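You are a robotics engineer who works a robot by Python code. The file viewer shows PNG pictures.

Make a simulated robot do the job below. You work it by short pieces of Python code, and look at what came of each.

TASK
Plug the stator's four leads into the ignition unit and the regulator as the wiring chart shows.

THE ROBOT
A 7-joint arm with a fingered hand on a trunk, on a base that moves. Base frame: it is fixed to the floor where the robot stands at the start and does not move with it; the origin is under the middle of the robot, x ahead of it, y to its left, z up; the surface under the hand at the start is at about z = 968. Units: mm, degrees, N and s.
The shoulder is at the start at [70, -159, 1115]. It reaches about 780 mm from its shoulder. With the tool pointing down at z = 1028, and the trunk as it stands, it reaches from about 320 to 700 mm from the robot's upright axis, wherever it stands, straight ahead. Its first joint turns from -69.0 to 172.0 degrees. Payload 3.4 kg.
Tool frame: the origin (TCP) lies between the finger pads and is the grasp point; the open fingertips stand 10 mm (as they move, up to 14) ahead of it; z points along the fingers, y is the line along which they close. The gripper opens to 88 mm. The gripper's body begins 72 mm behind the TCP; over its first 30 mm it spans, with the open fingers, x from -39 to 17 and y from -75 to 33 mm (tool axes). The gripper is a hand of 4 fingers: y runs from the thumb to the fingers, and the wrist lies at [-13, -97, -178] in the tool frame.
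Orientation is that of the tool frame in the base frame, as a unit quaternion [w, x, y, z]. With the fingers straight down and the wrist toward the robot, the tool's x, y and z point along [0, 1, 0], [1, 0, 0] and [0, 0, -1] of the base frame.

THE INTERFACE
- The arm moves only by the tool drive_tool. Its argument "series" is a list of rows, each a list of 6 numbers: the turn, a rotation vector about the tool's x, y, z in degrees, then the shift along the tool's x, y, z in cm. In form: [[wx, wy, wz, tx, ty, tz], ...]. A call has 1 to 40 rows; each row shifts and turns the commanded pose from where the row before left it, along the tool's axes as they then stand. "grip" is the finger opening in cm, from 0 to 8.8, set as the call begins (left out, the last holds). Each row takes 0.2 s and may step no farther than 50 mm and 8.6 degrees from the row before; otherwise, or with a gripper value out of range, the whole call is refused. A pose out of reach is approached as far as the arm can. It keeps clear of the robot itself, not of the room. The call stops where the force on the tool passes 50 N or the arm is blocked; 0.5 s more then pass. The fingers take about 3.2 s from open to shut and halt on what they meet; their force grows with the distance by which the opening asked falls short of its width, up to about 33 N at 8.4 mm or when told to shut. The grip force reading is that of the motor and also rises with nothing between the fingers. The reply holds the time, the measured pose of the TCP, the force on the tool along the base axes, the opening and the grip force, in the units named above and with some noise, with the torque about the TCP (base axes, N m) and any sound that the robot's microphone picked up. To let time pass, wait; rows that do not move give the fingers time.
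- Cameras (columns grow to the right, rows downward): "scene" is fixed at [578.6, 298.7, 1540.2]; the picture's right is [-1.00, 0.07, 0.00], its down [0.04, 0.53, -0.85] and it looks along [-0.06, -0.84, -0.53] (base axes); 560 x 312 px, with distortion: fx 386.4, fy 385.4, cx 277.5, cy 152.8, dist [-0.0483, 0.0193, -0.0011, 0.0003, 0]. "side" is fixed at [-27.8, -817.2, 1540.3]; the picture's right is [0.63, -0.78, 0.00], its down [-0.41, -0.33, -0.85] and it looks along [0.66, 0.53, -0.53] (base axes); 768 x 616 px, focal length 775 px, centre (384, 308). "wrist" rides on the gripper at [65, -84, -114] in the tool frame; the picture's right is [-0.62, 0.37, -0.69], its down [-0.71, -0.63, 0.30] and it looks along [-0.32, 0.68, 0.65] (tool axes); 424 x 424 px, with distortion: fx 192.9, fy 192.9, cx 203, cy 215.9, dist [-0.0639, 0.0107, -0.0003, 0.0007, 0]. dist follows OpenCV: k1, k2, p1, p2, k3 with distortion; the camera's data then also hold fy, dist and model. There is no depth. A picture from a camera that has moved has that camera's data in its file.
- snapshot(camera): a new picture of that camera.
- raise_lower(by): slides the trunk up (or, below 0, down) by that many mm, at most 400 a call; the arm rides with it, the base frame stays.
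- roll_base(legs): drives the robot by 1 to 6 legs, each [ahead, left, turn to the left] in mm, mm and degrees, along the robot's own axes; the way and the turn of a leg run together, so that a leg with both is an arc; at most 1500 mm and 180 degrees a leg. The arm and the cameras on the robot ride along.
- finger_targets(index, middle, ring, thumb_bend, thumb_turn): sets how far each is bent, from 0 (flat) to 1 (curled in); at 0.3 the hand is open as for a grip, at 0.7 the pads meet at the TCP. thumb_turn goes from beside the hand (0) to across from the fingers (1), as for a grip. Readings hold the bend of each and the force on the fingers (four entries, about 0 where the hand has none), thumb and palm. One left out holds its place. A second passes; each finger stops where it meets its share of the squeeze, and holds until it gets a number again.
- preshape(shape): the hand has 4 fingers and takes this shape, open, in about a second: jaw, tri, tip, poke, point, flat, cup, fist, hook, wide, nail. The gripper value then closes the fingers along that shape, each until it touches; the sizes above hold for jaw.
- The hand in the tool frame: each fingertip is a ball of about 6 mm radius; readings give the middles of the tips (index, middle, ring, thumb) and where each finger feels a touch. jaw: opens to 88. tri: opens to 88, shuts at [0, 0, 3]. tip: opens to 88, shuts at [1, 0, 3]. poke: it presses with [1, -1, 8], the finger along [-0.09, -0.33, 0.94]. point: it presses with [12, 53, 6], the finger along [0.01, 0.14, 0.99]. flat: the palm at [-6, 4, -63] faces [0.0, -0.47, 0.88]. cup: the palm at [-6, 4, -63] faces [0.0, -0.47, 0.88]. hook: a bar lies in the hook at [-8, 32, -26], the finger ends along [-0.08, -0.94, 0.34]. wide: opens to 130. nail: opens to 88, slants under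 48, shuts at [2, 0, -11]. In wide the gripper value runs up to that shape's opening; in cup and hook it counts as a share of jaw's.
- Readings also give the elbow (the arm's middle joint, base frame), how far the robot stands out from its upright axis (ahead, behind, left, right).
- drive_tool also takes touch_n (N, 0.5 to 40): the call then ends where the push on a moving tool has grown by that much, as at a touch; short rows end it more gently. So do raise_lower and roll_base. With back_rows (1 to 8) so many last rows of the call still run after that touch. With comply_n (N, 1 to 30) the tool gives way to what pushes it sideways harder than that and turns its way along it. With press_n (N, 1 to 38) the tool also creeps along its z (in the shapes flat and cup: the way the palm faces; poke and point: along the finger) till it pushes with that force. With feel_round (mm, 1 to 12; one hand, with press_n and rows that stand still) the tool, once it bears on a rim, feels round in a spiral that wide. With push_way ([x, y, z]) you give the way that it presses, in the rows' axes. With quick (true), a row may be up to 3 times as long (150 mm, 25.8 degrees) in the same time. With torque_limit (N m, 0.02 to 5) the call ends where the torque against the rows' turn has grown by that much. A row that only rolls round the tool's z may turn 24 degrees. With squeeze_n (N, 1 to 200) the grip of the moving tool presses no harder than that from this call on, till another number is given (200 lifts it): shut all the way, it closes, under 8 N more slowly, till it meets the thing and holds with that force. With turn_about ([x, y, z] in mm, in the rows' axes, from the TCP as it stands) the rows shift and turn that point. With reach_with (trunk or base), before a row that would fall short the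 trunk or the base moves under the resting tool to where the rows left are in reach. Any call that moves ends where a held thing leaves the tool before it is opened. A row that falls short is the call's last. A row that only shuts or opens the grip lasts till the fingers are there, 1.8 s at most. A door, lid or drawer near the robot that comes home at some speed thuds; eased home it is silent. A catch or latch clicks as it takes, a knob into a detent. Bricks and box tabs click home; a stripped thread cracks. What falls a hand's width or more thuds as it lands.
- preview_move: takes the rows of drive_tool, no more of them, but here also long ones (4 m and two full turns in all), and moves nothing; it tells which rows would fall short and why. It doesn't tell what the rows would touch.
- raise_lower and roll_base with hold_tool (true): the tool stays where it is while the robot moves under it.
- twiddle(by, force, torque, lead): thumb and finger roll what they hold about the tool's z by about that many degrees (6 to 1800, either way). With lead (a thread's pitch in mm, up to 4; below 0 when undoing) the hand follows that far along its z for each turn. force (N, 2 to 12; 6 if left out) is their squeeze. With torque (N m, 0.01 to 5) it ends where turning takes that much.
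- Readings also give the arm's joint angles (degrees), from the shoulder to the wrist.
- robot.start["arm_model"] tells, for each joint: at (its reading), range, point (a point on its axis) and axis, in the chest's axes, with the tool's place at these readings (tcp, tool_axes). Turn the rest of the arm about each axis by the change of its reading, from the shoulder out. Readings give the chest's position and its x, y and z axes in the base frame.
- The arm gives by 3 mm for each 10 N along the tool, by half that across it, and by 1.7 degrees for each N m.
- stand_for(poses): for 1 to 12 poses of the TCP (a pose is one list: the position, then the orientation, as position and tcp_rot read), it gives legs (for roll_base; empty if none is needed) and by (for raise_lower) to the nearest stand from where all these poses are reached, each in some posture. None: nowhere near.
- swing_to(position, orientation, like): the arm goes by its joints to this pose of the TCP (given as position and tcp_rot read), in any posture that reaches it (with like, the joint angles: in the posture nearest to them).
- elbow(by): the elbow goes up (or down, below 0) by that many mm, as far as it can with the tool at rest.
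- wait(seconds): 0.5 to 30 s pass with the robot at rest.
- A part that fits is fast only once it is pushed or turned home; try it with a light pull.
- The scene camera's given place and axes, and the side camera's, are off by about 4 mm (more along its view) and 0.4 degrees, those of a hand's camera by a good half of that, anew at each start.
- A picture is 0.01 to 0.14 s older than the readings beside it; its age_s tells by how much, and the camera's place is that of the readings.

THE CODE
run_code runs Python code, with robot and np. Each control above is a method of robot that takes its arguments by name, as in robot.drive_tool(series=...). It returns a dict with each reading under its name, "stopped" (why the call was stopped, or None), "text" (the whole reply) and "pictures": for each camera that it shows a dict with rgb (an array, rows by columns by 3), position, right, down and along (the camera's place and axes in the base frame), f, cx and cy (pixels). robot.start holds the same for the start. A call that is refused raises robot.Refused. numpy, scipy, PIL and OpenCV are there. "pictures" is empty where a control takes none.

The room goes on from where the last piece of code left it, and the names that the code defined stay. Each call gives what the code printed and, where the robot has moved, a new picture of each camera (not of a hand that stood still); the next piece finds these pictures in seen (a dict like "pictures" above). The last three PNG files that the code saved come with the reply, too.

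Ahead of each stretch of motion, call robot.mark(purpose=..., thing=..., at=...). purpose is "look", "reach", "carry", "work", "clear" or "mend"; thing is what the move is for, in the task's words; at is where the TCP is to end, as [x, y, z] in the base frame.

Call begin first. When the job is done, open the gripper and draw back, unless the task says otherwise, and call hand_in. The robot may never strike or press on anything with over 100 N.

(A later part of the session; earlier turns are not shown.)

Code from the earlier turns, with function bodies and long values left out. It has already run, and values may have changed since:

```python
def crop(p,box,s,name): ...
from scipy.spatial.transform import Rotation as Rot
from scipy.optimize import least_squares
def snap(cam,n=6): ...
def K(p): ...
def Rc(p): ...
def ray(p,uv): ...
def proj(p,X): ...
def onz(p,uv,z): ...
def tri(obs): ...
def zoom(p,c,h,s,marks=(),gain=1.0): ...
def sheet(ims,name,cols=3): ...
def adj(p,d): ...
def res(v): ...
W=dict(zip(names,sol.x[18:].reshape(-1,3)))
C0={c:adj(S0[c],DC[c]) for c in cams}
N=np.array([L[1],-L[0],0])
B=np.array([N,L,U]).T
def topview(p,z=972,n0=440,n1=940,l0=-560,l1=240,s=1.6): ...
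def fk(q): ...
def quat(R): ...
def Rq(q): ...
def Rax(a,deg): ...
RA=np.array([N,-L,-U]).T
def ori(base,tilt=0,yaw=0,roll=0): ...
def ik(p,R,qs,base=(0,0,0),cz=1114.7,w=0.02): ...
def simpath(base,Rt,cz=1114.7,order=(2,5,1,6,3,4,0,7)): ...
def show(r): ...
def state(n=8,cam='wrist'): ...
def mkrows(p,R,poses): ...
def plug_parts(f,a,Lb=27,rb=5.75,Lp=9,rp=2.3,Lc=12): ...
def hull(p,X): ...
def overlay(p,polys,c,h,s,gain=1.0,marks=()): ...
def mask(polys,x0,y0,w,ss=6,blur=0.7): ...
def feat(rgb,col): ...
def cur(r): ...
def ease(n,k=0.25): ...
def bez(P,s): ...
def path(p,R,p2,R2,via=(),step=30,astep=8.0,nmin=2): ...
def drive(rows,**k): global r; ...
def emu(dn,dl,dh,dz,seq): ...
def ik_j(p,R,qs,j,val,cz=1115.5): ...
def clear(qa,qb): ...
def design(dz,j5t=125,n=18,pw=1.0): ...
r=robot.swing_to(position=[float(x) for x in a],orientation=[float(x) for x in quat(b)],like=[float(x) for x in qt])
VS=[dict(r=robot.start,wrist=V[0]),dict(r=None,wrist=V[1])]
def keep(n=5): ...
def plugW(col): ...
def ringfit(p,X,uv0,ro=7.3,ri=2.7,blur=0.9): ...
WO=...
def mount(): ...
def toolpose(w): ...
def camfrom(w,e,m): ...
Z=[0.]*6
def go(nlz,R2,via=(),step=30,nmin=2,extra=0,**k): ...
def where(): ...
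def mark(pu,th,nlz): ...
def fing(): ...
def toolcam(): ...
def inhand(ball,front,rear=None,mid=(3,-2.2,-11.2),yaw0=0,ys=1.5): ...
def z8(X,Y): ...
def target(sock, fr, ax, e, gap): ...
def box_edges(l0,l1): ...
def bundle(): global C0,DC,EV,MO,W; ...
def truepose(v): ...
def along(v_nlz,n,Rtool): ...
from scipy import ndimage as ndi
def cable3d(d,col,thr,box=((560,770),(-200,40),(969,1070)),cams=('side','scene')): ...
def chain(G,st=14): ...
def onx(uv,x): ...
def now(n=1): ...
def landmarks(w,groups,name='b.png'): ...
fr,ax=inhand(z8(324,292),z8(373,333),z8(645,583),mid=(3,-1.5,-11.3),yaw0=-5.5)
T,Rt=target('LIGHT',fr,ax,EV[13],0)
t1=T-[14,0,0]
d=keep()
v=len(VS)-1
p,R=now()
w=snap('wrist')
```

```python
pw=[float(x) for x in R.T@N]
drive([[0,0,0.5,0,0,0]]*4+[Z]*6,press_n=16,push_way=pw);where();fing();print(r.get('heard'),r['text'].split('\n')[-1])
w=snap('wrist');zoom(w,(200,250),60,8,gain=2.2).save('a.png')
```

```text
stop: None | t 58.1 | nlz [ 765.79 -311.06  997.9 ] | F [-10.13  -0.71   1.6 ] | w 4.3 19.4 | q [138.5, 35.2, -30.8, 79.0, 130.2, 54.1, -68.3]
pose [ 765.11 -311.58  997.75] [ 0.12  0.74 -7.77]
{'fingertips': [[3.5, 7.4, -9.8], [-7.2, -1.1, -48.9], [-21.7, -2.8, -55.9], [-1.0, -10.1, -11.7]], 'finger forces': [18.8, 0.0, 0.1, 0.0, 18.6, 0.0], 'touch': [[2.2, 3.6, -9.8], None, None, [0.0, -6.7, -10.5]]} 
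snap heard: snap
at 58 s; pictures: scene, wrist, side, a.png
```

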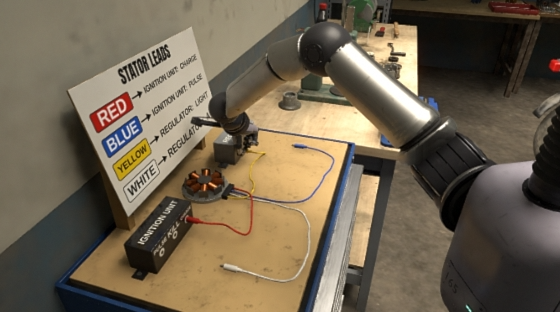

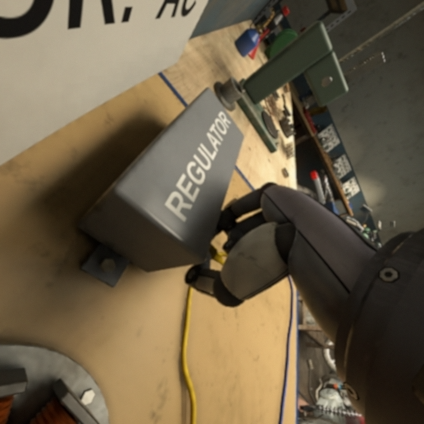

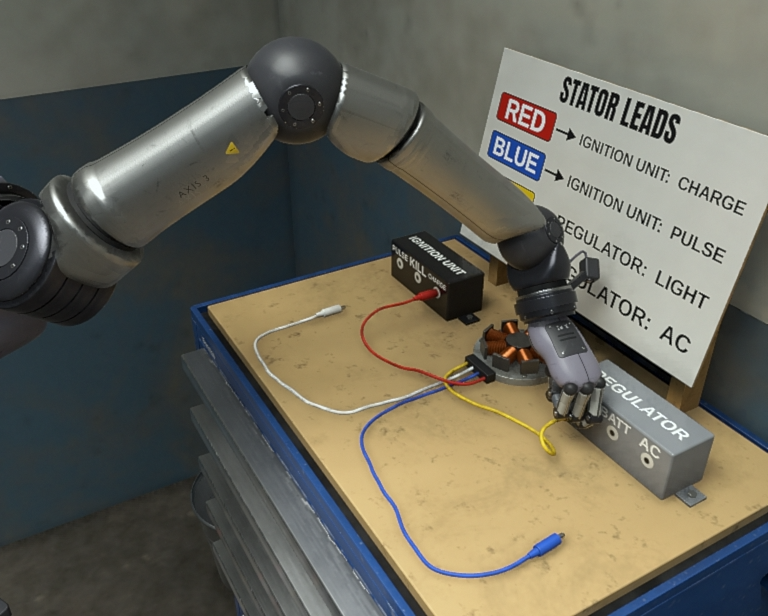

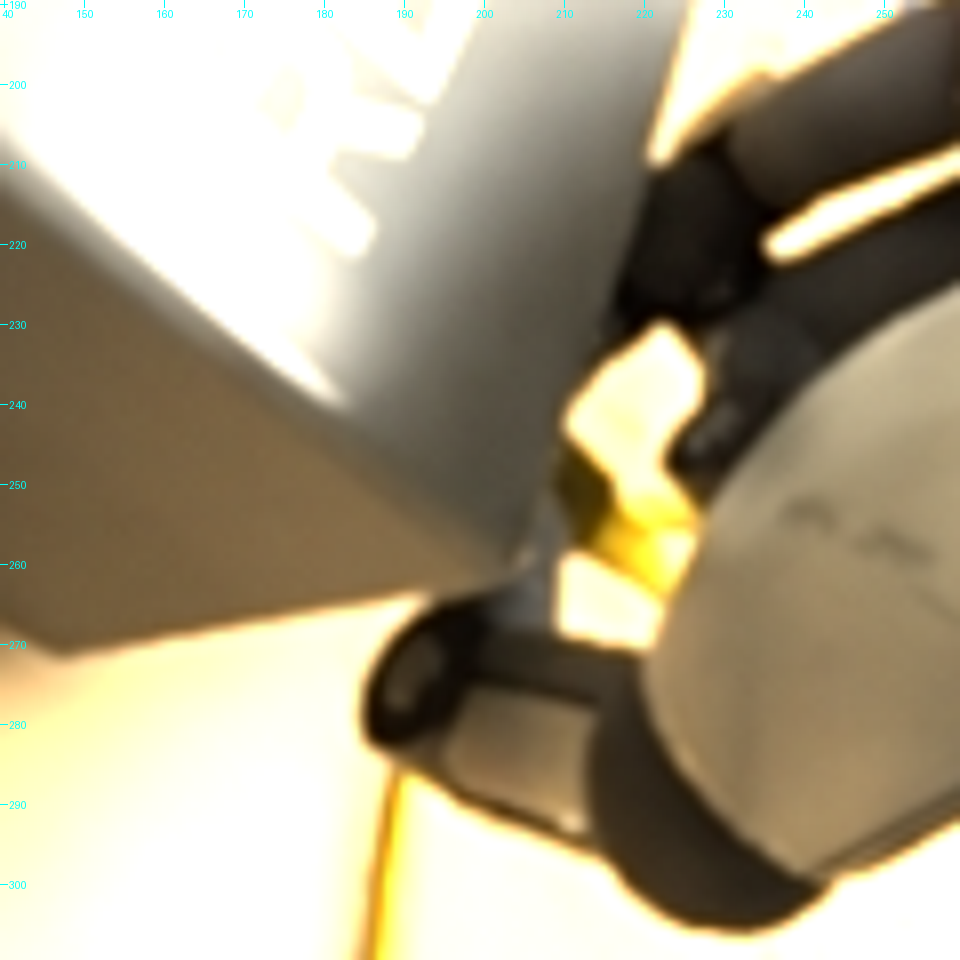

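```python
drive([Z]*6,press_n=3,push_way=[-x for x in pw]);where();print(np.array(r['mean force'])@B,r.get('heard'))
held=(np.array(r['force'])@N>1.8) and now()[0]@N>T[0]-3.5
print('held',held)
if held:
    mark('clear','yellow lead',[745,-300,1045])
    drive([Z],grip=1.8)
    Rw=ori(RA,0.25,1.9)
    mark('reach','white lead',[650.3,43.2,995])
    go([650.3,43.2,995],Rw,via=[[762,-311,1080],[700,-290,1085],[650,30,1090],[650.3,43.2,1060]],step=32);where()
    d=keep();v=len(VS)-1;w=camfrom(d['wrist'],EV[6],MO);print(v)
    landmarks(w,[['w_c','w_tip'],['PULSE'],['KILL']])
    sheet([zoom(d['side'],(560,420),45,7,gain=1.1),zoom(d['side'],(332,311),21,15,proj(C0['side'],[W['w_c'],W['w_tip']]))],'a.png',2)
```

```text
stop: None | t 59.4 | nlz [ 762.32 -308.22  998.5 ] | F [4.67 0.95 0.9 ] | w 4.8 20.0 | q [140.2, 34.4, -31.9, 81.9, 129.5, 52.9, -67.2]
pose [ 761.88 -308.8   997.84] [ 0.14  0.75 -7.47]
[-0.92  0.17  0.63] None
held True
stop: None | t 61.6 | nlz [ 761.82 -308.3   998.7 ] | F [-0.45  0.04 -0.2 ] | w 18.3 0.2 | q [139.9, 34.5, -31.7, 81.4, 129.6, 53.3, -67.3]
stop: None | t 65.9 | nlz [649.35  42.99 995.8 ] | F [-0.54  0.01  0.3 ] | w 18.5 0.0 | q [142.4, -1.8, 5.6, 109.3, 141.3, 60.9, -30.6]
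pose [649.6   42.47 994.69] [-0.16 -0.48  1.78]
15
['w_c', 'w_tip'] [[178.0, 248.3], [159.1, 230.3]] origin [144. 214.]
['PULSE'] [[18.7, 95.3]] origin [-6. 70.]
['KILL'] [[95.3, 81.5]] origin [70. 56.]
at 66 s; pictures: scene, wrist, side, b.png, a.png
```

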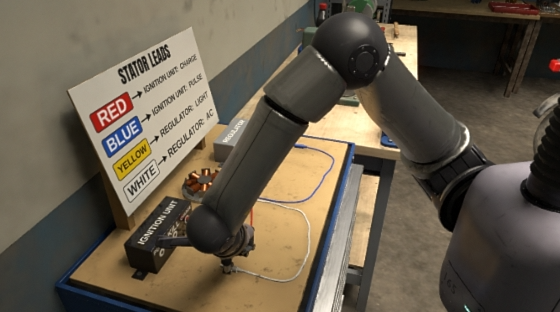

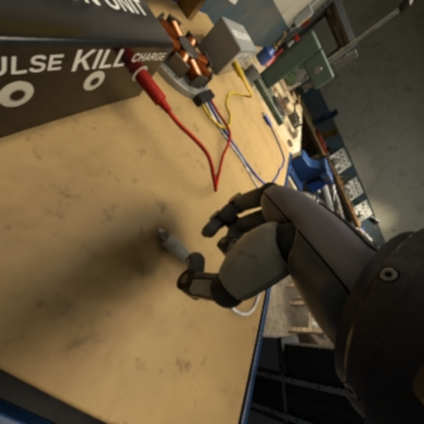

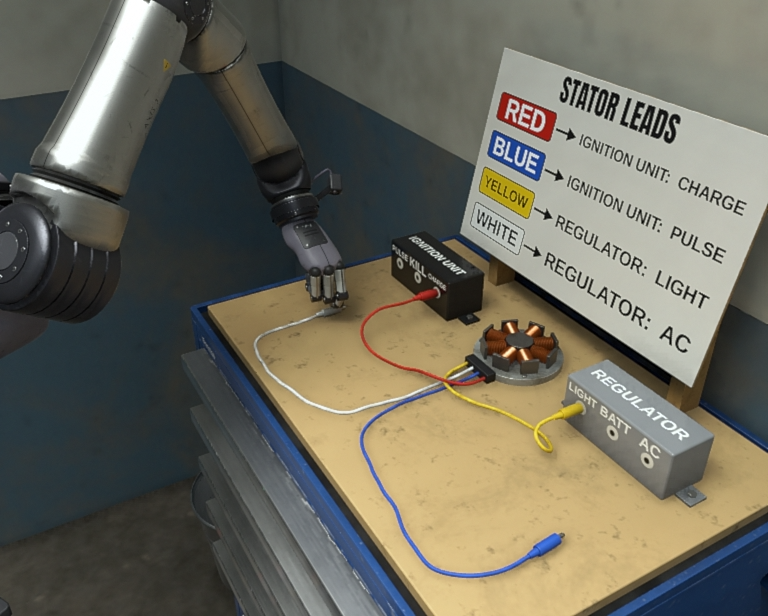

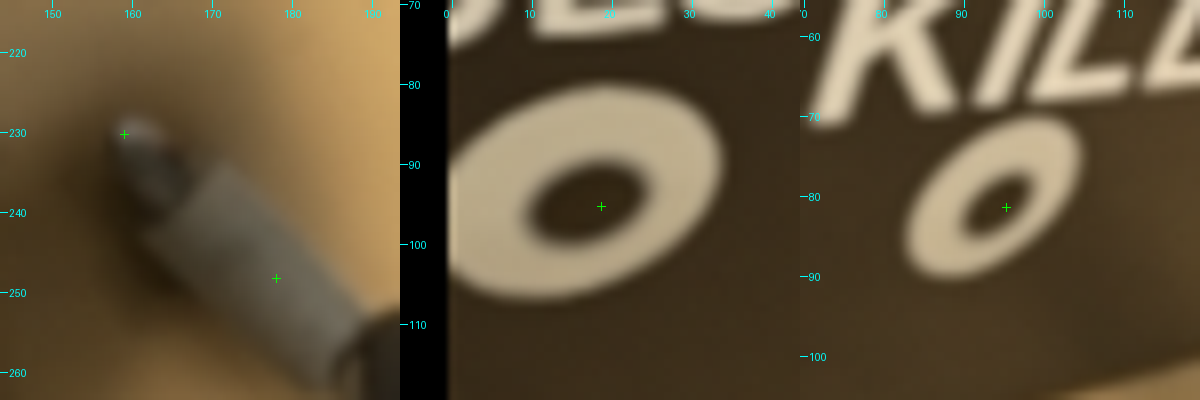

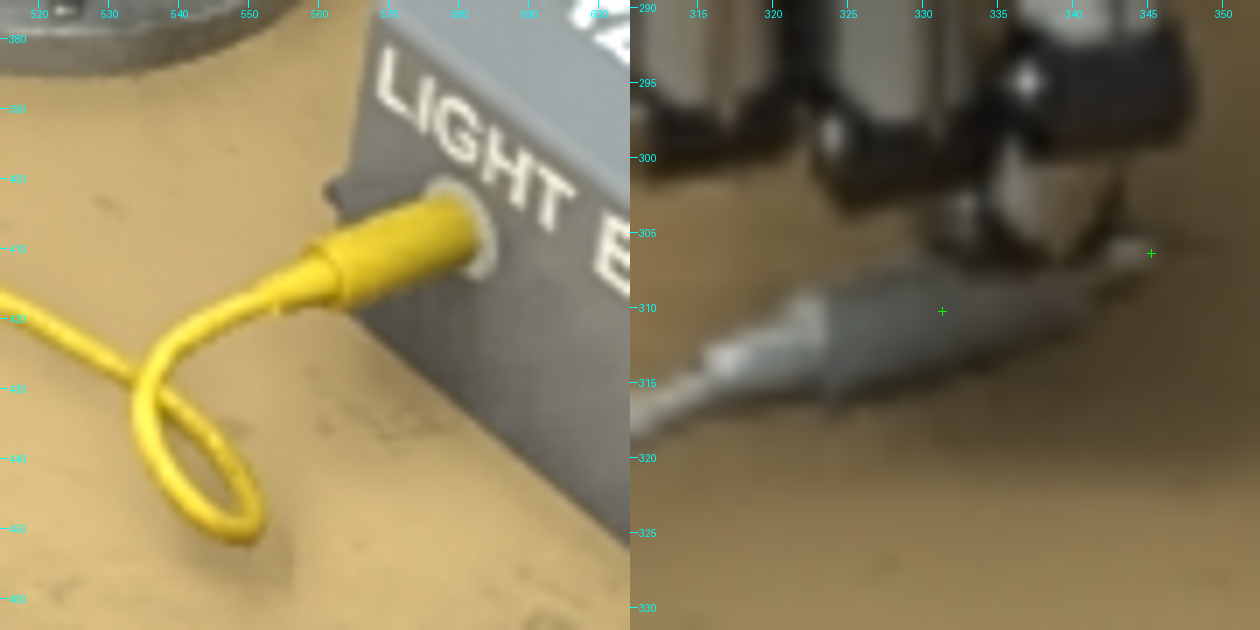

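```python
WO[15]=dict(PULSE=(16.6,94.5),KILL=ringfit(w,W['KILL'],(94.2,80.8)),w_tip=(158.4,228.6),w_c=(177.3,247.7))
def pick(t,Rp,name,dest):
    go(t,Rp,step=8);where()
    drive([Z]*6,press_n=3);where();fing()
    a=zoom(snap('wrist',3),(200,250),60,8,gain=2.2);a.save('c.png')
    assert now()[0][2]<972.5
    drive([Z]*5,grip=0,squeeze_n=5,press_n=3);fing()
    assert 4<r['gripper_width']<10
    mark('carry',name,dest)
    drive([Z]*2+[[0,0,0,0,0,-0.4]]+[[0,0,0,-0.1,0,-0.8]]*3,grip=0,squeeze_n=16);where();fing()
    d=keep();zoom(d['wrist'],(200,250),60,8,gain=1.8).save('a.png')
pick([650.6,43.6,973],Rw,'white lead',[665,-407,1003])
```

```text
stop: None | t 67.2 | nlz [652.3   43.71 973.  ] | F [ 0.11 -0.28  0.7 ] | w 18.5 0.1 | q [138.6, -1.8, 5.3, 108.3, 140.3, 58.5, -29.0]
pose [651.6   43.58 972.29] [ 0.23 -0.28  1.72]
stop: None | t 68.6 | nlz [651.44  43.7  969.5 ] | F [ 0.71 -1.01  2.  ] | w 18.9 0.0 | q [138.1, -1.9, 5.2, 108.3, 140.1, 58.1, -28.6]
pose [650.38  43.53 968.54] [ 0.24 -0.36  1.75]
{'fingertips': [[1.9, 14.8, -10.9], [-6.7, -3.3, -40.1], [-21.2, -5.8, -46.2], [1.8, -15.6, -10.5]], 'finger forces': [2.7, 0.0, 0.0, 0.0, 0.0, 0.0], 'touch': [[5.2, 11.7, -5.7], None, None, None]} 
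stop: None | t 70.4 | nlz [651.3   44.07 969.  ] | F [ 0.68 -0.38  3.7 ] | w 8.3 5.0 | q [138.0, -1.9, 5.2, 108.3, 140.0, 58.0, -28.5]
{'fingertips': [[3.0, 8.4, -11.1], [-6.4, -3.7, -47.6], [-21.4, -5.1, -53.0], [2.0, -11.7, -11.6]], 'finger forces': [8.0, 0.0, 0.0, 0.0, 4.0, 0.0], 'touch': [[2.8, 7.7, -7.7], None, None, [1.3, -6.4, -12.0]]} 
stop: None | t 72.1 | nlz [648.24  44.49 997.1 ] | F [-0.55  0.86  0.3 ] | w 5.9 15.7 | q [142.7, -0.7, 6.4, 109.5, 140.6, 61.6, -30.1]
pose [647.07  44.44 996.32] [ 0.32 -0.24  1.77]
{'fingertips': [[3.2, 7.2, -11.4], [-7.6, -2.0, -49.0], [-21.5, -3.6, -54.3], [2.2, -10.6, -12.3]], 'finger forces': [13.1, 0.0, 0.0, 0.0, 12.8, 0.1], 'touch': [[2.9, 4.9, -11.0], None, None, [1.9, -6.7, -10.4]]}
at 72 s; pictures: scene, wrist, side, c.png, a.png
```

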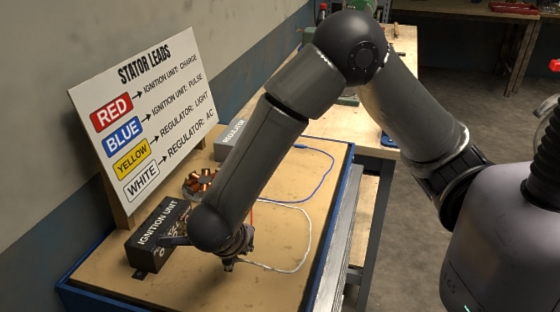

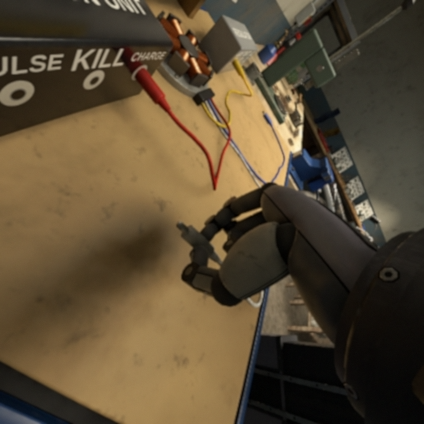

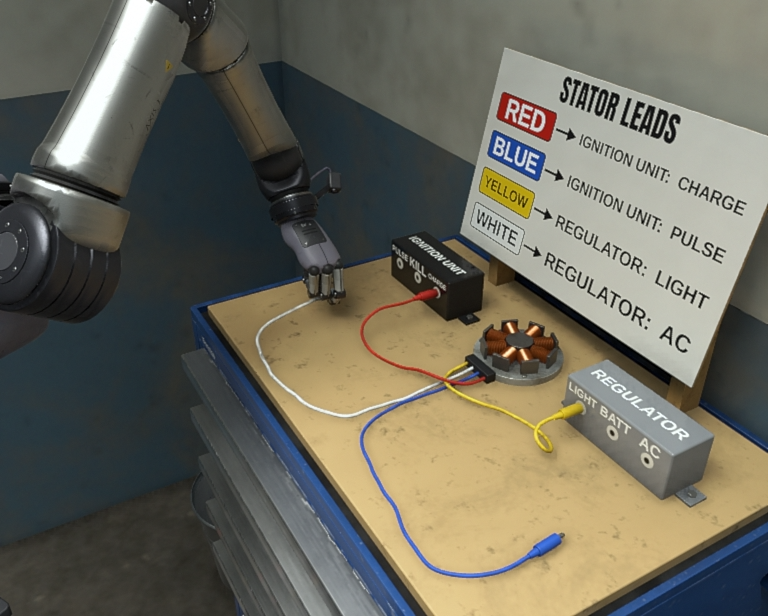

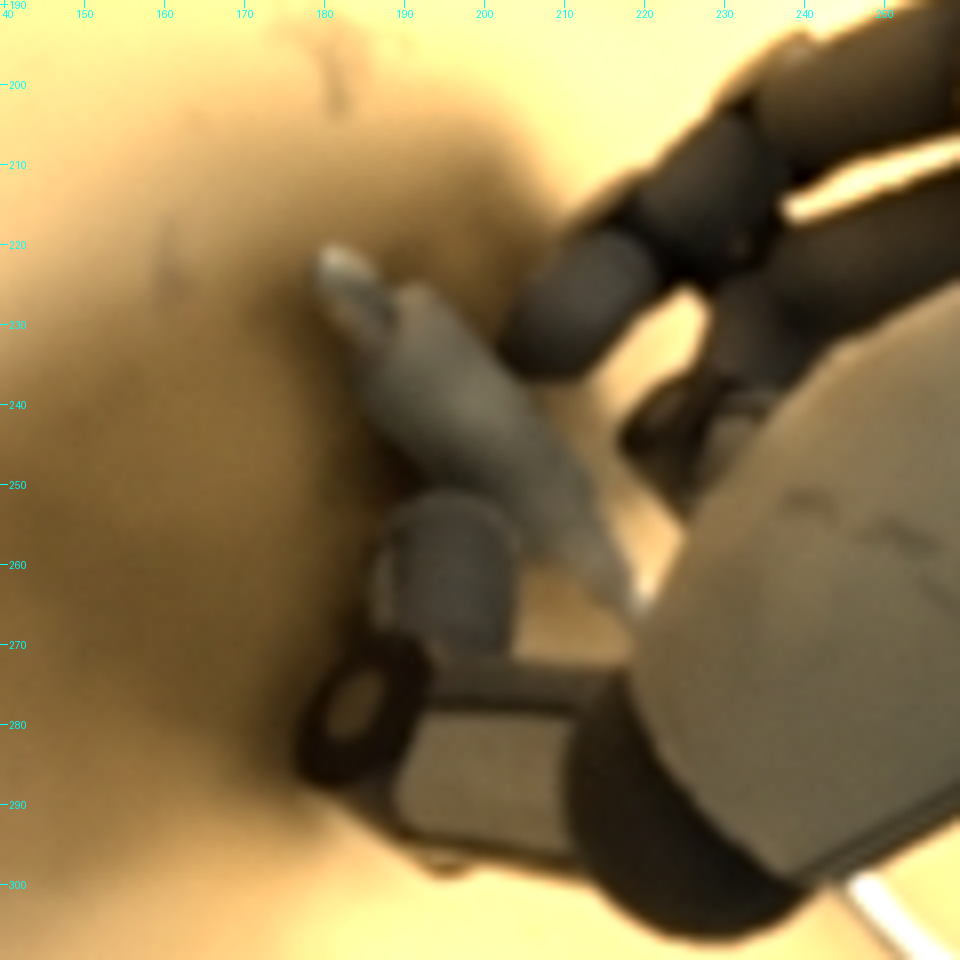

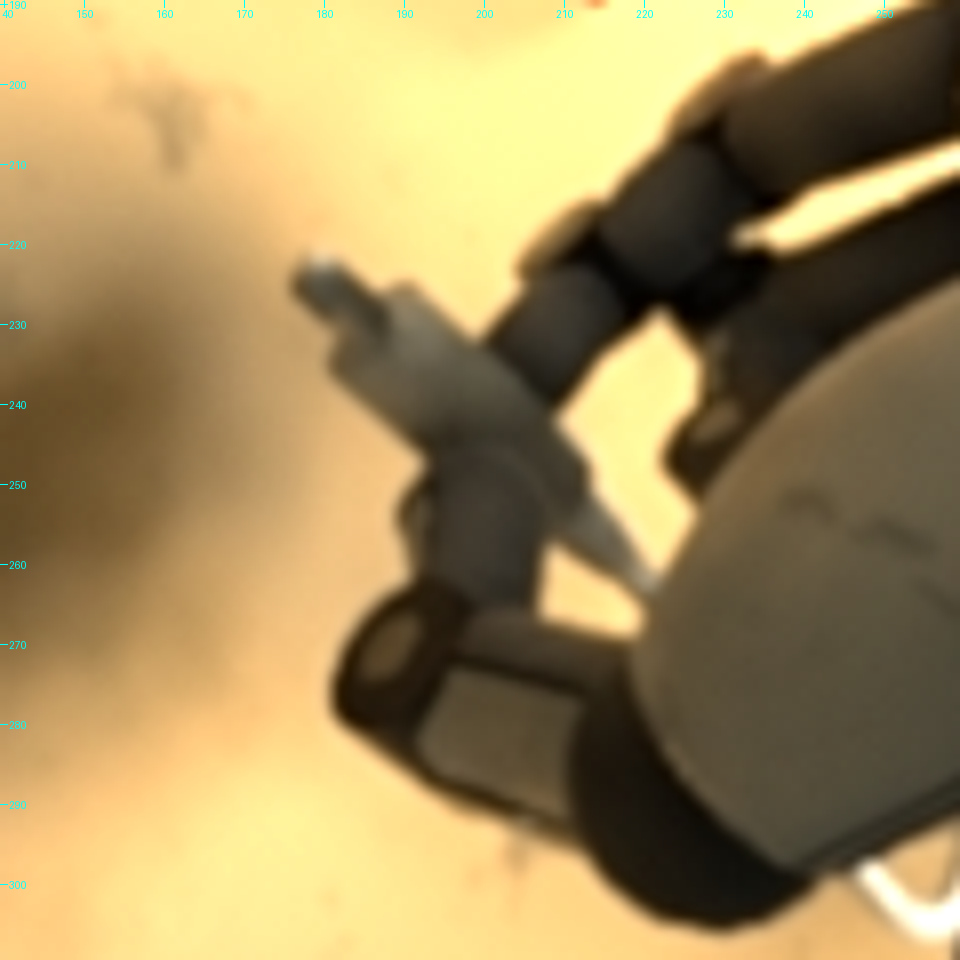

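```python
inhand(z8(318,282),z8(368,324),z8(648,585),mid=(3,-1.5,-11.3),yaw0=-5.5)
p,R=now();t1=[700,-335,1062];R1=ori(RA,0,-5.5)
rows=mkrows(p,R,path(p,R,B@t1,R1,[B@[640,30,1125],B@[645,-230,1150]],step=22))
pv=robot.preview_move(series=rows)['text'];print(len(rows),pv)
if pv.startswith('every'):
    mark('carry','white lead',[733,-407,999])
    drive(rows);where();fing()
    d=keep();zoom(d['wrist'],(200,250),60,8,gain=1.8).save('a.png')
```

```text
fit [ 17.27  -1.31 -11.48  -5.76  -1.29] ball [ 26.75  -3.71 -12.01] cost 1.2
25 every row is in reach
fingertips at the last pose, as now bent (base frame): [[533.0, -575.0, 1074.0], [528.0, -562.0, 1112.0], [515.0, -554.0, 1118.0], [539.0, -559.0, 1075.0]]
stop: None | t 77.6 | nlz [ 703.13 -336.74 1063.9 ] | F [-0.55  0.32  0.  ] | w 5.1 16.3 | q [158.5, 27.4, -45.3, 97.3, 126.9, 48.9, -72.3]
pose [ 701.96 -336.79 1062.6 ] [ 0.05 -0.   -5.25]
{'fingertips': [[3.1, 7.2, -10.8], [-7.6, -2.0, -49.0], [-21.5, -3.6, -54.3], [3.4, -11.0, -11.6]], 'finger forces': [13.5, 0.0, 0.0, 0.1, 13.4, 0.0], 'touch': [[3.7, 3.6, -9.7], None, None, [3.4, -6.8, -11.1]]}
at 78 s; pictures: scene, wrist, side, a.png
```

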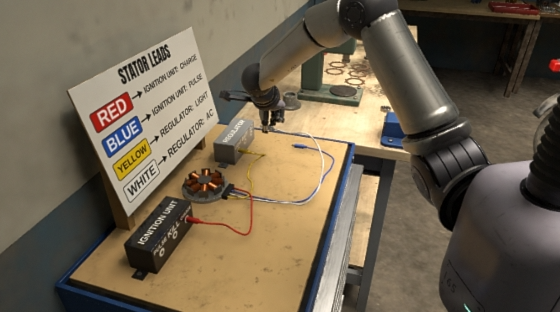

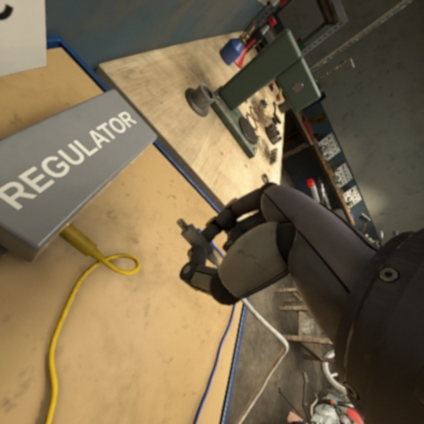

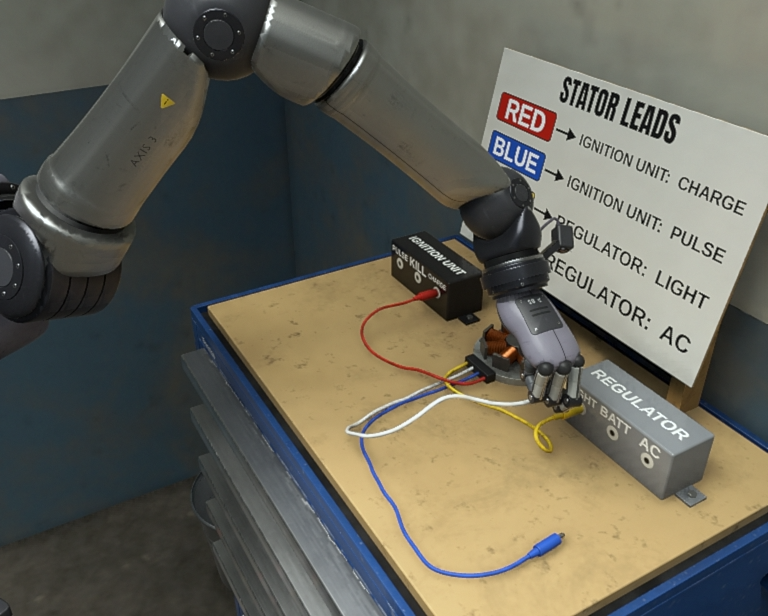

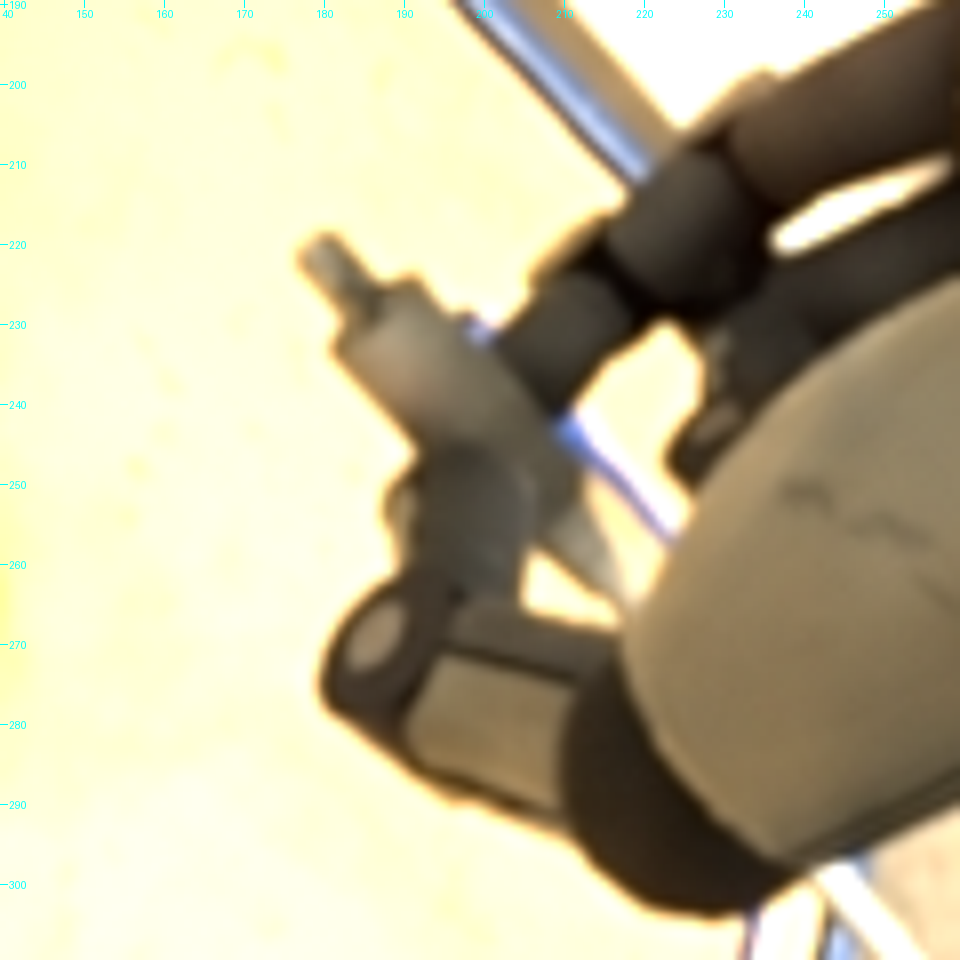

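```python
fr,ax=inhand(z8(323,259),z8(373,313),z8(630,605),mid=(3,-1.5,-11.1),yaw0=0.5)
T,Rt=target('AC',fr,ax,(EV[13]+EV[3])/2,0);print(T,np.degrees(Rot.from_matrix(Rt@RA.T).as_rotvec())@B)
go(T-[28,0,0],Rt,via=[[712,-395,1040],[715,T[1],T[2]+3]],step=14,extra=1);where();fing()
d=keep();v=len(VS)-1;print(v);zoom(d['wrist'],(200,250),60,8,gain=1.8).save('a.png')
w=camfrom(d['wrist'],(EV[13]+EV[3])/2,MO)
overlay(w,[hull(w,x) for x in plug_parts(W['LIGHT'],N,25.5,5.25,0.1,2.5)],(212,212),212,2,marks=proj(w,[W[k] for k in ['r_ftr','b_c','b_tip']])).save('b.png')
```

```text
fit [ 17.52  -1.59 -11.05   0.8   -1.35] ball [ 27.11  -1.25 -11.62] cost 0.7
[ 760.45 -407.58  998.89] [0.02 1.06 1.08]
stop: None | t 80.0 | nlz [ 732.65 -408.2   999.8 ] | F [-0.61  0.19 -0.4 ] | w 5.0 15.5 | q [149.7, 43.7, -44.2, 80.6, 121.7, 42.9, -80.7]
pose [ 732.29 -408.66  999.3 ] [-0.09  1.35  1.02]
{'fingertips': [[2.8, 6.9, -9.7], [-7.6, -2.0, -49.0], [-21.5, -3.6, -54.3], [2.3, -10.7, -11.8]], 'finger forces': [14.0, 0.0, 0.0, 0.0, 13.8, 0.0], 'touch': [[4.2, 3.5, -9.6], None, None, [2.1, -6.8, -10.3]]} 
18
at 80 s; pictures: scene, wrist, side, a.png, b.png
```

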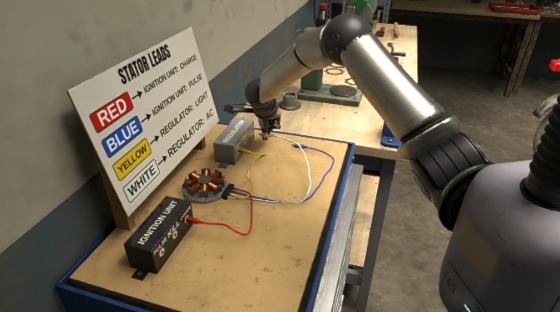

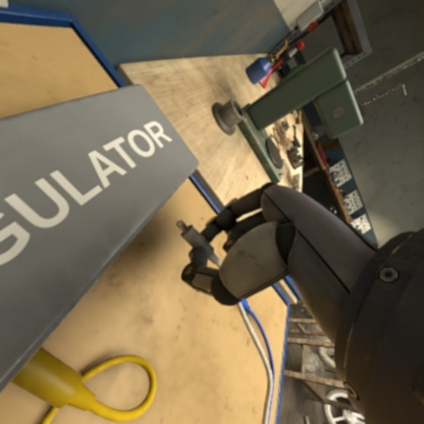

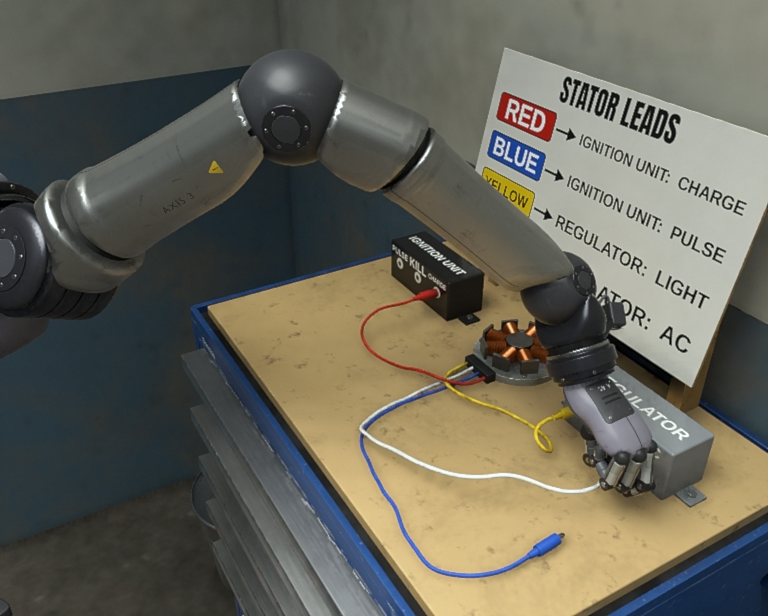

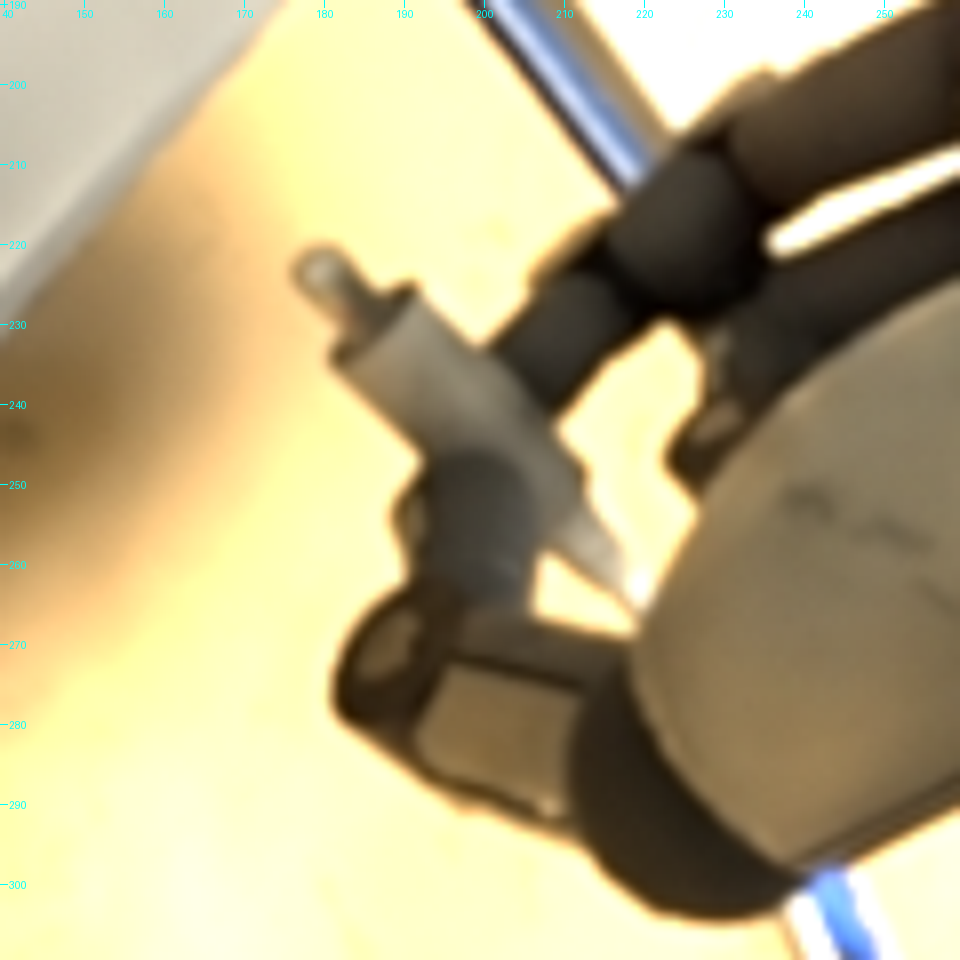

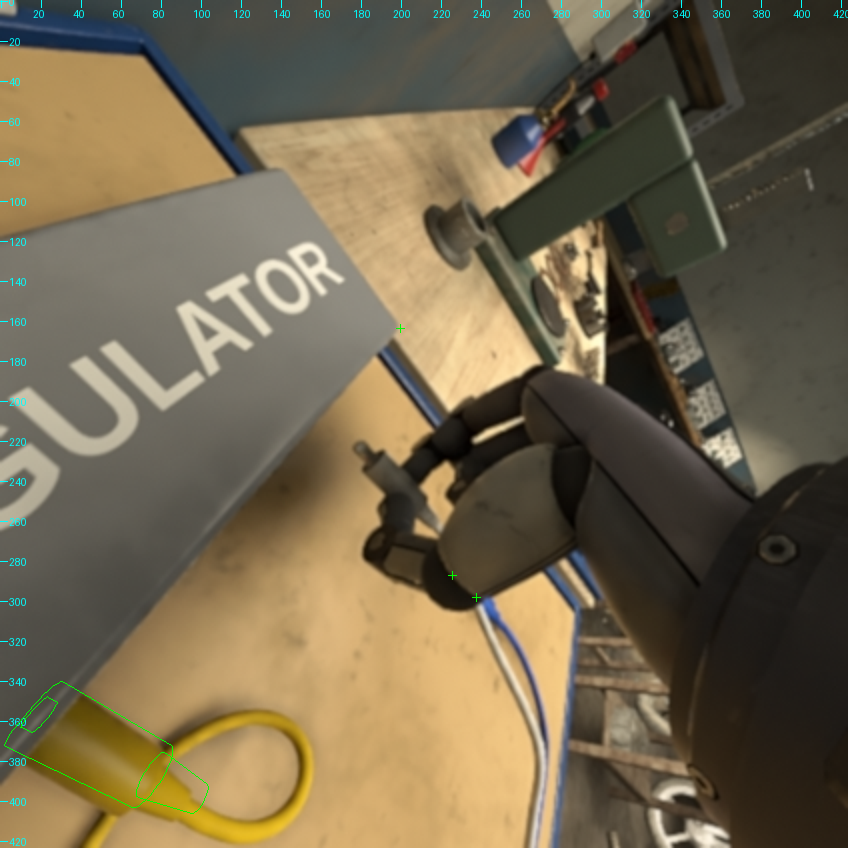

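```python
def fproj(p,X):
    c=(X-p['position'])@Rc(p);x=c[:,0]/c[:,2];y=c[:,1]/c[:,2];k1,k2,p1,p2,k3=p.get('dist',np.zeros(5));r2=x*x+y*y;g=1+k1*r2+k2*r2*r2
    return (x*g+2*p1*x*y+p2*(r2+2*x*x))*p['f']+p['cx'],(y*g+p1*(r2+2*y*y)+2*p2*x*y)*p.get('fy',p['f'])+p['cy']
def patch(p,z,nr,lr):
    NN,LL=np.meshgrid(np.arange(*nr,.5),np.arange(*lr,.5),indexing='ij');X=np.stack([NN,LL,NN*0+z],-1).reshape(-1,3)@B.T;u,v=fproj(p,X)
    I=ndi.map_coordinates(p['rgb'][...,1],[v,u],order=1,mode='nearest').reshape(NN.shape)
    I=ndi.gaussian_filter(I,1.6)-ndi.gaussian_filter(I,10);return (I-I.mean())/I.std()
def align(v,ref,z,nr,lr,e0):
    A=patch(camfrom(VS[ref]['wrist'],EV[ref],MO),z,nr,lr)
    f=lambda e:np.r_[(patch(camfrom(VS[v]['wrist'],e0+e,MO),z,nr,lr)-A).ravel()*.4,e[:3]/1.,e[3:]/.15]
    s=least_squares(lambda x:f(x-10),np.zeros(6)+10,diff_step=2e-3);return e0+s.x-10,s.cost
for z in [1026.5,1027,1027.5,1028,1028.5,1029,1029.5]:
    Ps=[patch(camfrom(VS[k]['wrist'],EV[k],MO),z,(800,828),(-420,-335)) for k in (2,3,13)]+[patch(C0['side'],z,(800,828),(-420,-335))]
    print(z,[round((Ps[2]*x).mean(),3) for x in Ps])
e0=(EV[13]+EV[3])/2
for v_,ref in [(18,13),(18,2),(18,3),(14,13),(14,2)]:
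    print(v_,ref,*align(v_,ref,1028.3,(800,828),(-420,-335),e0))
print(toolpose(VS[18]['wrist'])[0]@B,toolpose(VS[14]['wrist'])[0]@B)
```

```text
1026.5 [np.float64(0.892), np.float64(0.813), np.float64(1.0), np.float64(0.185)]
1027 [np.float64(0.9), np.float64(0.867), np.float64(1.0), np.float64(0.067)]
1027.5 [np.float64(0.906), np.float64(0.912), np.float64(1.0), np.float64(0.087)]
1028 [np.float64(0.91), np.float64(0.946), np.float64(1.0), np.float64(0.36)]
1028.5 [np.float64(0.912), np.float64(0.968), np.float64(1.0), np.float64(0.76)]
1029 [np.float64(0.912), np.float64(0.978), np.float64(1.0), np.float64(0.947)]
1029.5 [np.float64(0.911), np.float64(0.974), np.float64(1.0), np.float64(0.73)]
18 13 [ 1.73 -0.48 -8.41  0.04  0.32 -0.34] 59.4906674816257
18 2 [ 1.96 -0.51 -8.51  0.12  0.38 -0.28] 287.0798645060482
18 3 [ 1.79 -0.87 -8.22  0.11  0.38 -0.31] 149.19946038539885
14 13 [ 3.1  -0.49 -8.72 -0.07  0.16 -0.33] 16.070830092035184
14 2 [ 3.27  0.82 -7.66  0.24  0.3  -0.32] 119.21448051111467
[ 732.39 -409.1   999.59] [ 745.9  -310.67  999.15]
at 80 s; pictures: none, as the robot has not moved
```

```python
es=[align(18,ref,1029,(800,828),(-420,-335),e0)[0] for ref in (13,3,2)];print(np.array(es));e18=np.mean(es,0)
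fr,ax=inhand(z8(322,272),z8(372,321),z8(637,598),mid=(3,-1.6,-11.0),yaw0=-2)
T,Rt=target('AC',fr,ax,e18,0);print(T,np.degrees(Rot.from_matrix(Rt@RA.T).as_rotvec())@B)
p,R=toolpose(VS[18]['wrist'])
mark('work','white lead',T)
rows=mkrows(p,R,path(p,R,B@(T-[14,0,0]),Rt,step=5))+along([3,0,0],2,Rt)+along([11,0,0],7,Rt)
drive(rows,touch_n=7,grip=0,squeeze_n=20);where();fing();print(r.get('heard'))
w=snap('wrist');zoom(w,(200,250),60,8,gain=2.2).save('a.png')
```

```text
[[ 1.16  0.34 -8.35  0.03  0.33 -0.32]
 [ 1.26  0.3  -8.25  0.1   0.38 -0.29]
 [ 1.38  0.25 -8.25  0.16  0.39 -0.22]]
fit [ 17.04  -1.54 -11.1   -1.88  -1.23] ball [ 26.63  -2.32 -11.61] cost 0.2
[ 762.21 -407.76  998.18] [-0.09  0.86 -1.61]
stop: None | t 83.2 | nlz [ 758.2  -406.88  997.6 ] | F [-6.55 -0.82  0.3 ] | w 5.8 19.8 | q [144.0, 47.0, -37.2, 71.3, 123.5, 48.4, -81.3]
pose [ 757.37 -406.94  996.48] [ 0.07  0.46 -1.47]
{'fingertips': [[3.9, 7.1, -10.9], [-7.6, -2.0, -49.0], [-21.5, -3.6, -54.3], [0.8, -9.5, -12.8]], 'finger forces': [18.1, 0.0, 0.0, 0.0, 16.9, 0.1], 'touch': [[3.0, 3.9, -9.8], None, None, [1.1, -7.6, -10.4]]} 
None
at 83 s; pictures: scene, wrist, side, a.png
```

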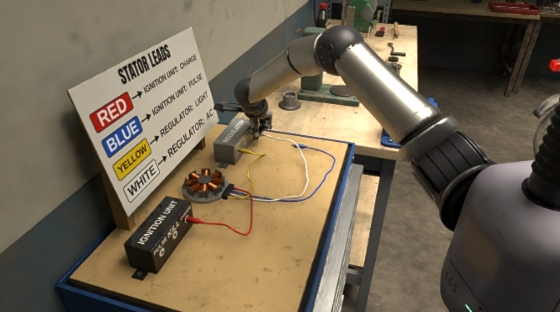

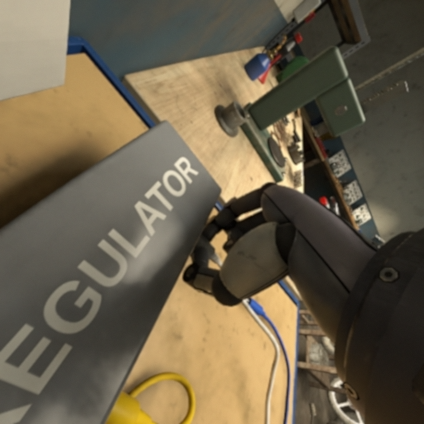

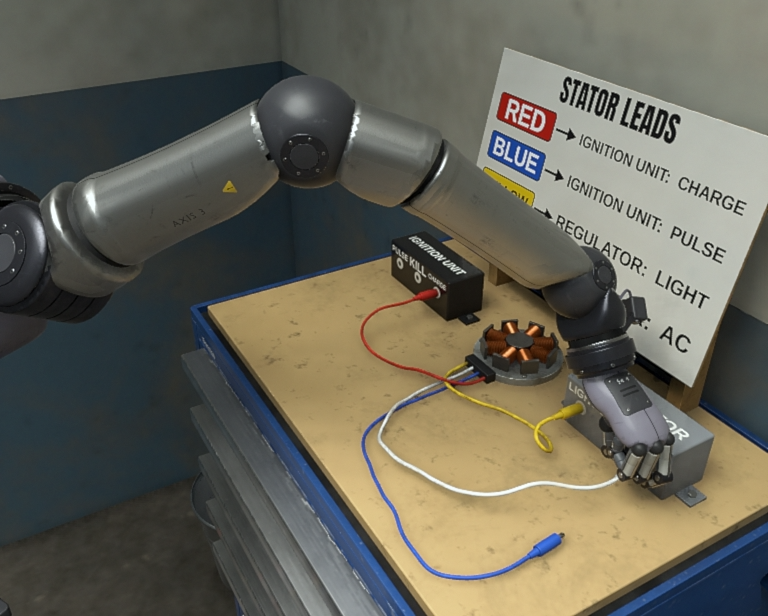

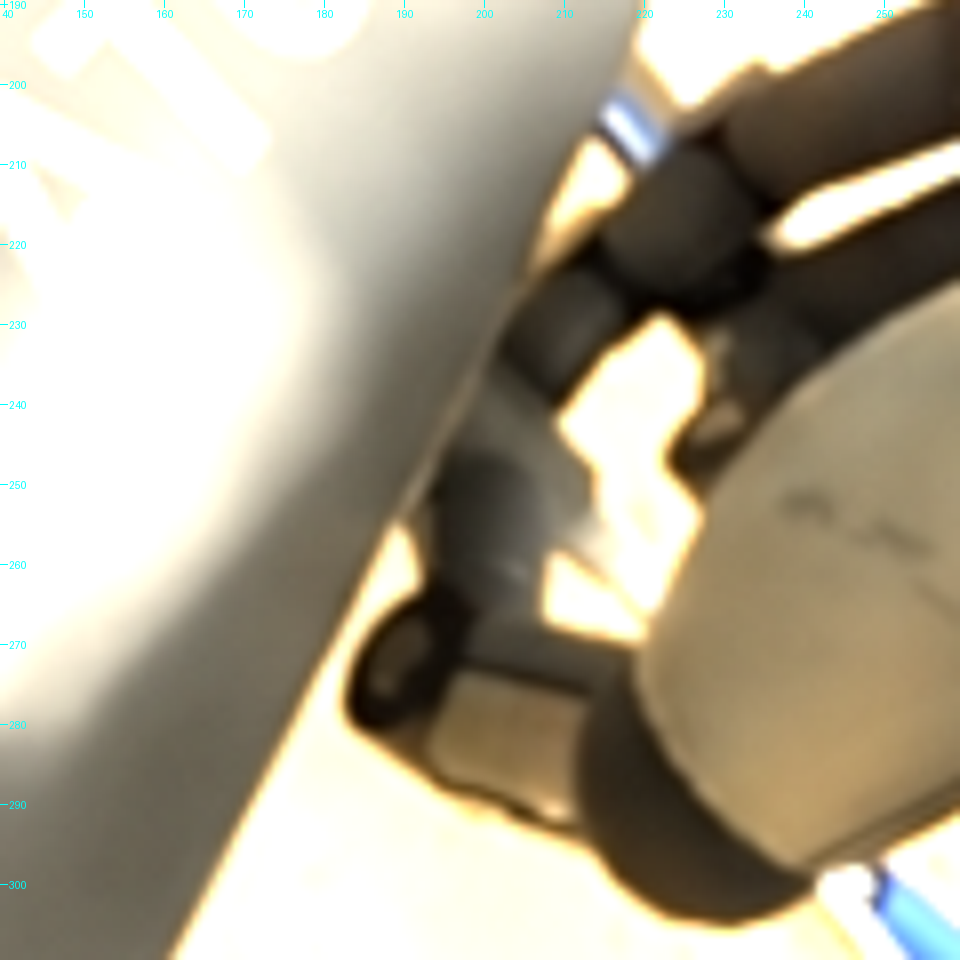

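```python
pw=[float(x) for x in Rt.T@N]
drive([[0,0,0.5,0,0,0]]*4+[Z]*6,press_n=16,push_way=pw);where();fing();print(r.get('heard'))
if r.get('heard') and 'snap' in r['heard']:
    drive([Z]*6,press_n=3,push_way=[-x for x in pw]);where();print(np.array(r['mean force'])@B,r.get('heard'))
d=keep()
for uv in [(590,487),(560,485),(530,485),(500,493),(470,494)]: print(uv,onz(C0['side'],uv,971)@B,onz(C0['side'],uv,990)@B)
zoom(d['side'],(547,545),25,14,proj(C0['side'],[W['b_c'],W['b_tip']])).save('a.png');print(W['b_c']@B,W['b_tip']@B)
```

```text
stop: None | t 85.4 | nlz [ 761.82 -407.62  997.4 ] | F [-15.22   1.07   2.  ] | w 5.4 20.2 | q [141.2, 48.0, -34.7, 67.5, 124.5, 51.4, -81.0]
pose [ 761.09 -408.07  997.14] [-0.16  0.69 -3.83]
{'fingertips': [[3.9, 7.1, -10.9], [-7.6, -2.0, -49.0], [-21.5, -3.6, -54.3], [-0.6, -9.3, -12.6]], 'finger forces': [17.4, 0.0, 0.0, 0.0, 18.2, 0.0], 'touch': [[1.4, 3.8, -9.9], None, None, [0.5, -6.6, -10.9]]} 
None
(590, 487) [ 734.09 -385.02  971.  ] [ 718.53 -397.99  990.  ]
(560, 485) [ 709.79 -367.58  971.  ] [ 695.04 -381.14  990.  ]
(530, 485) [ 683.53 -352.25  971.  ] [ 669.66 -366.32  990.  ]
(500, 493) [ 650.47 -345.79  971.  ] [ 637.7  -360.08  990.  ]
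(470, 494) [ 623.71 -331.76  971.  ] [ 611.84 -346.51  990.  ]
[ 646.97 -421.51  973.35] [ 668.98 -419.7   972.85]
at 85 s; pictures: scene, wrist, side, a.png
```

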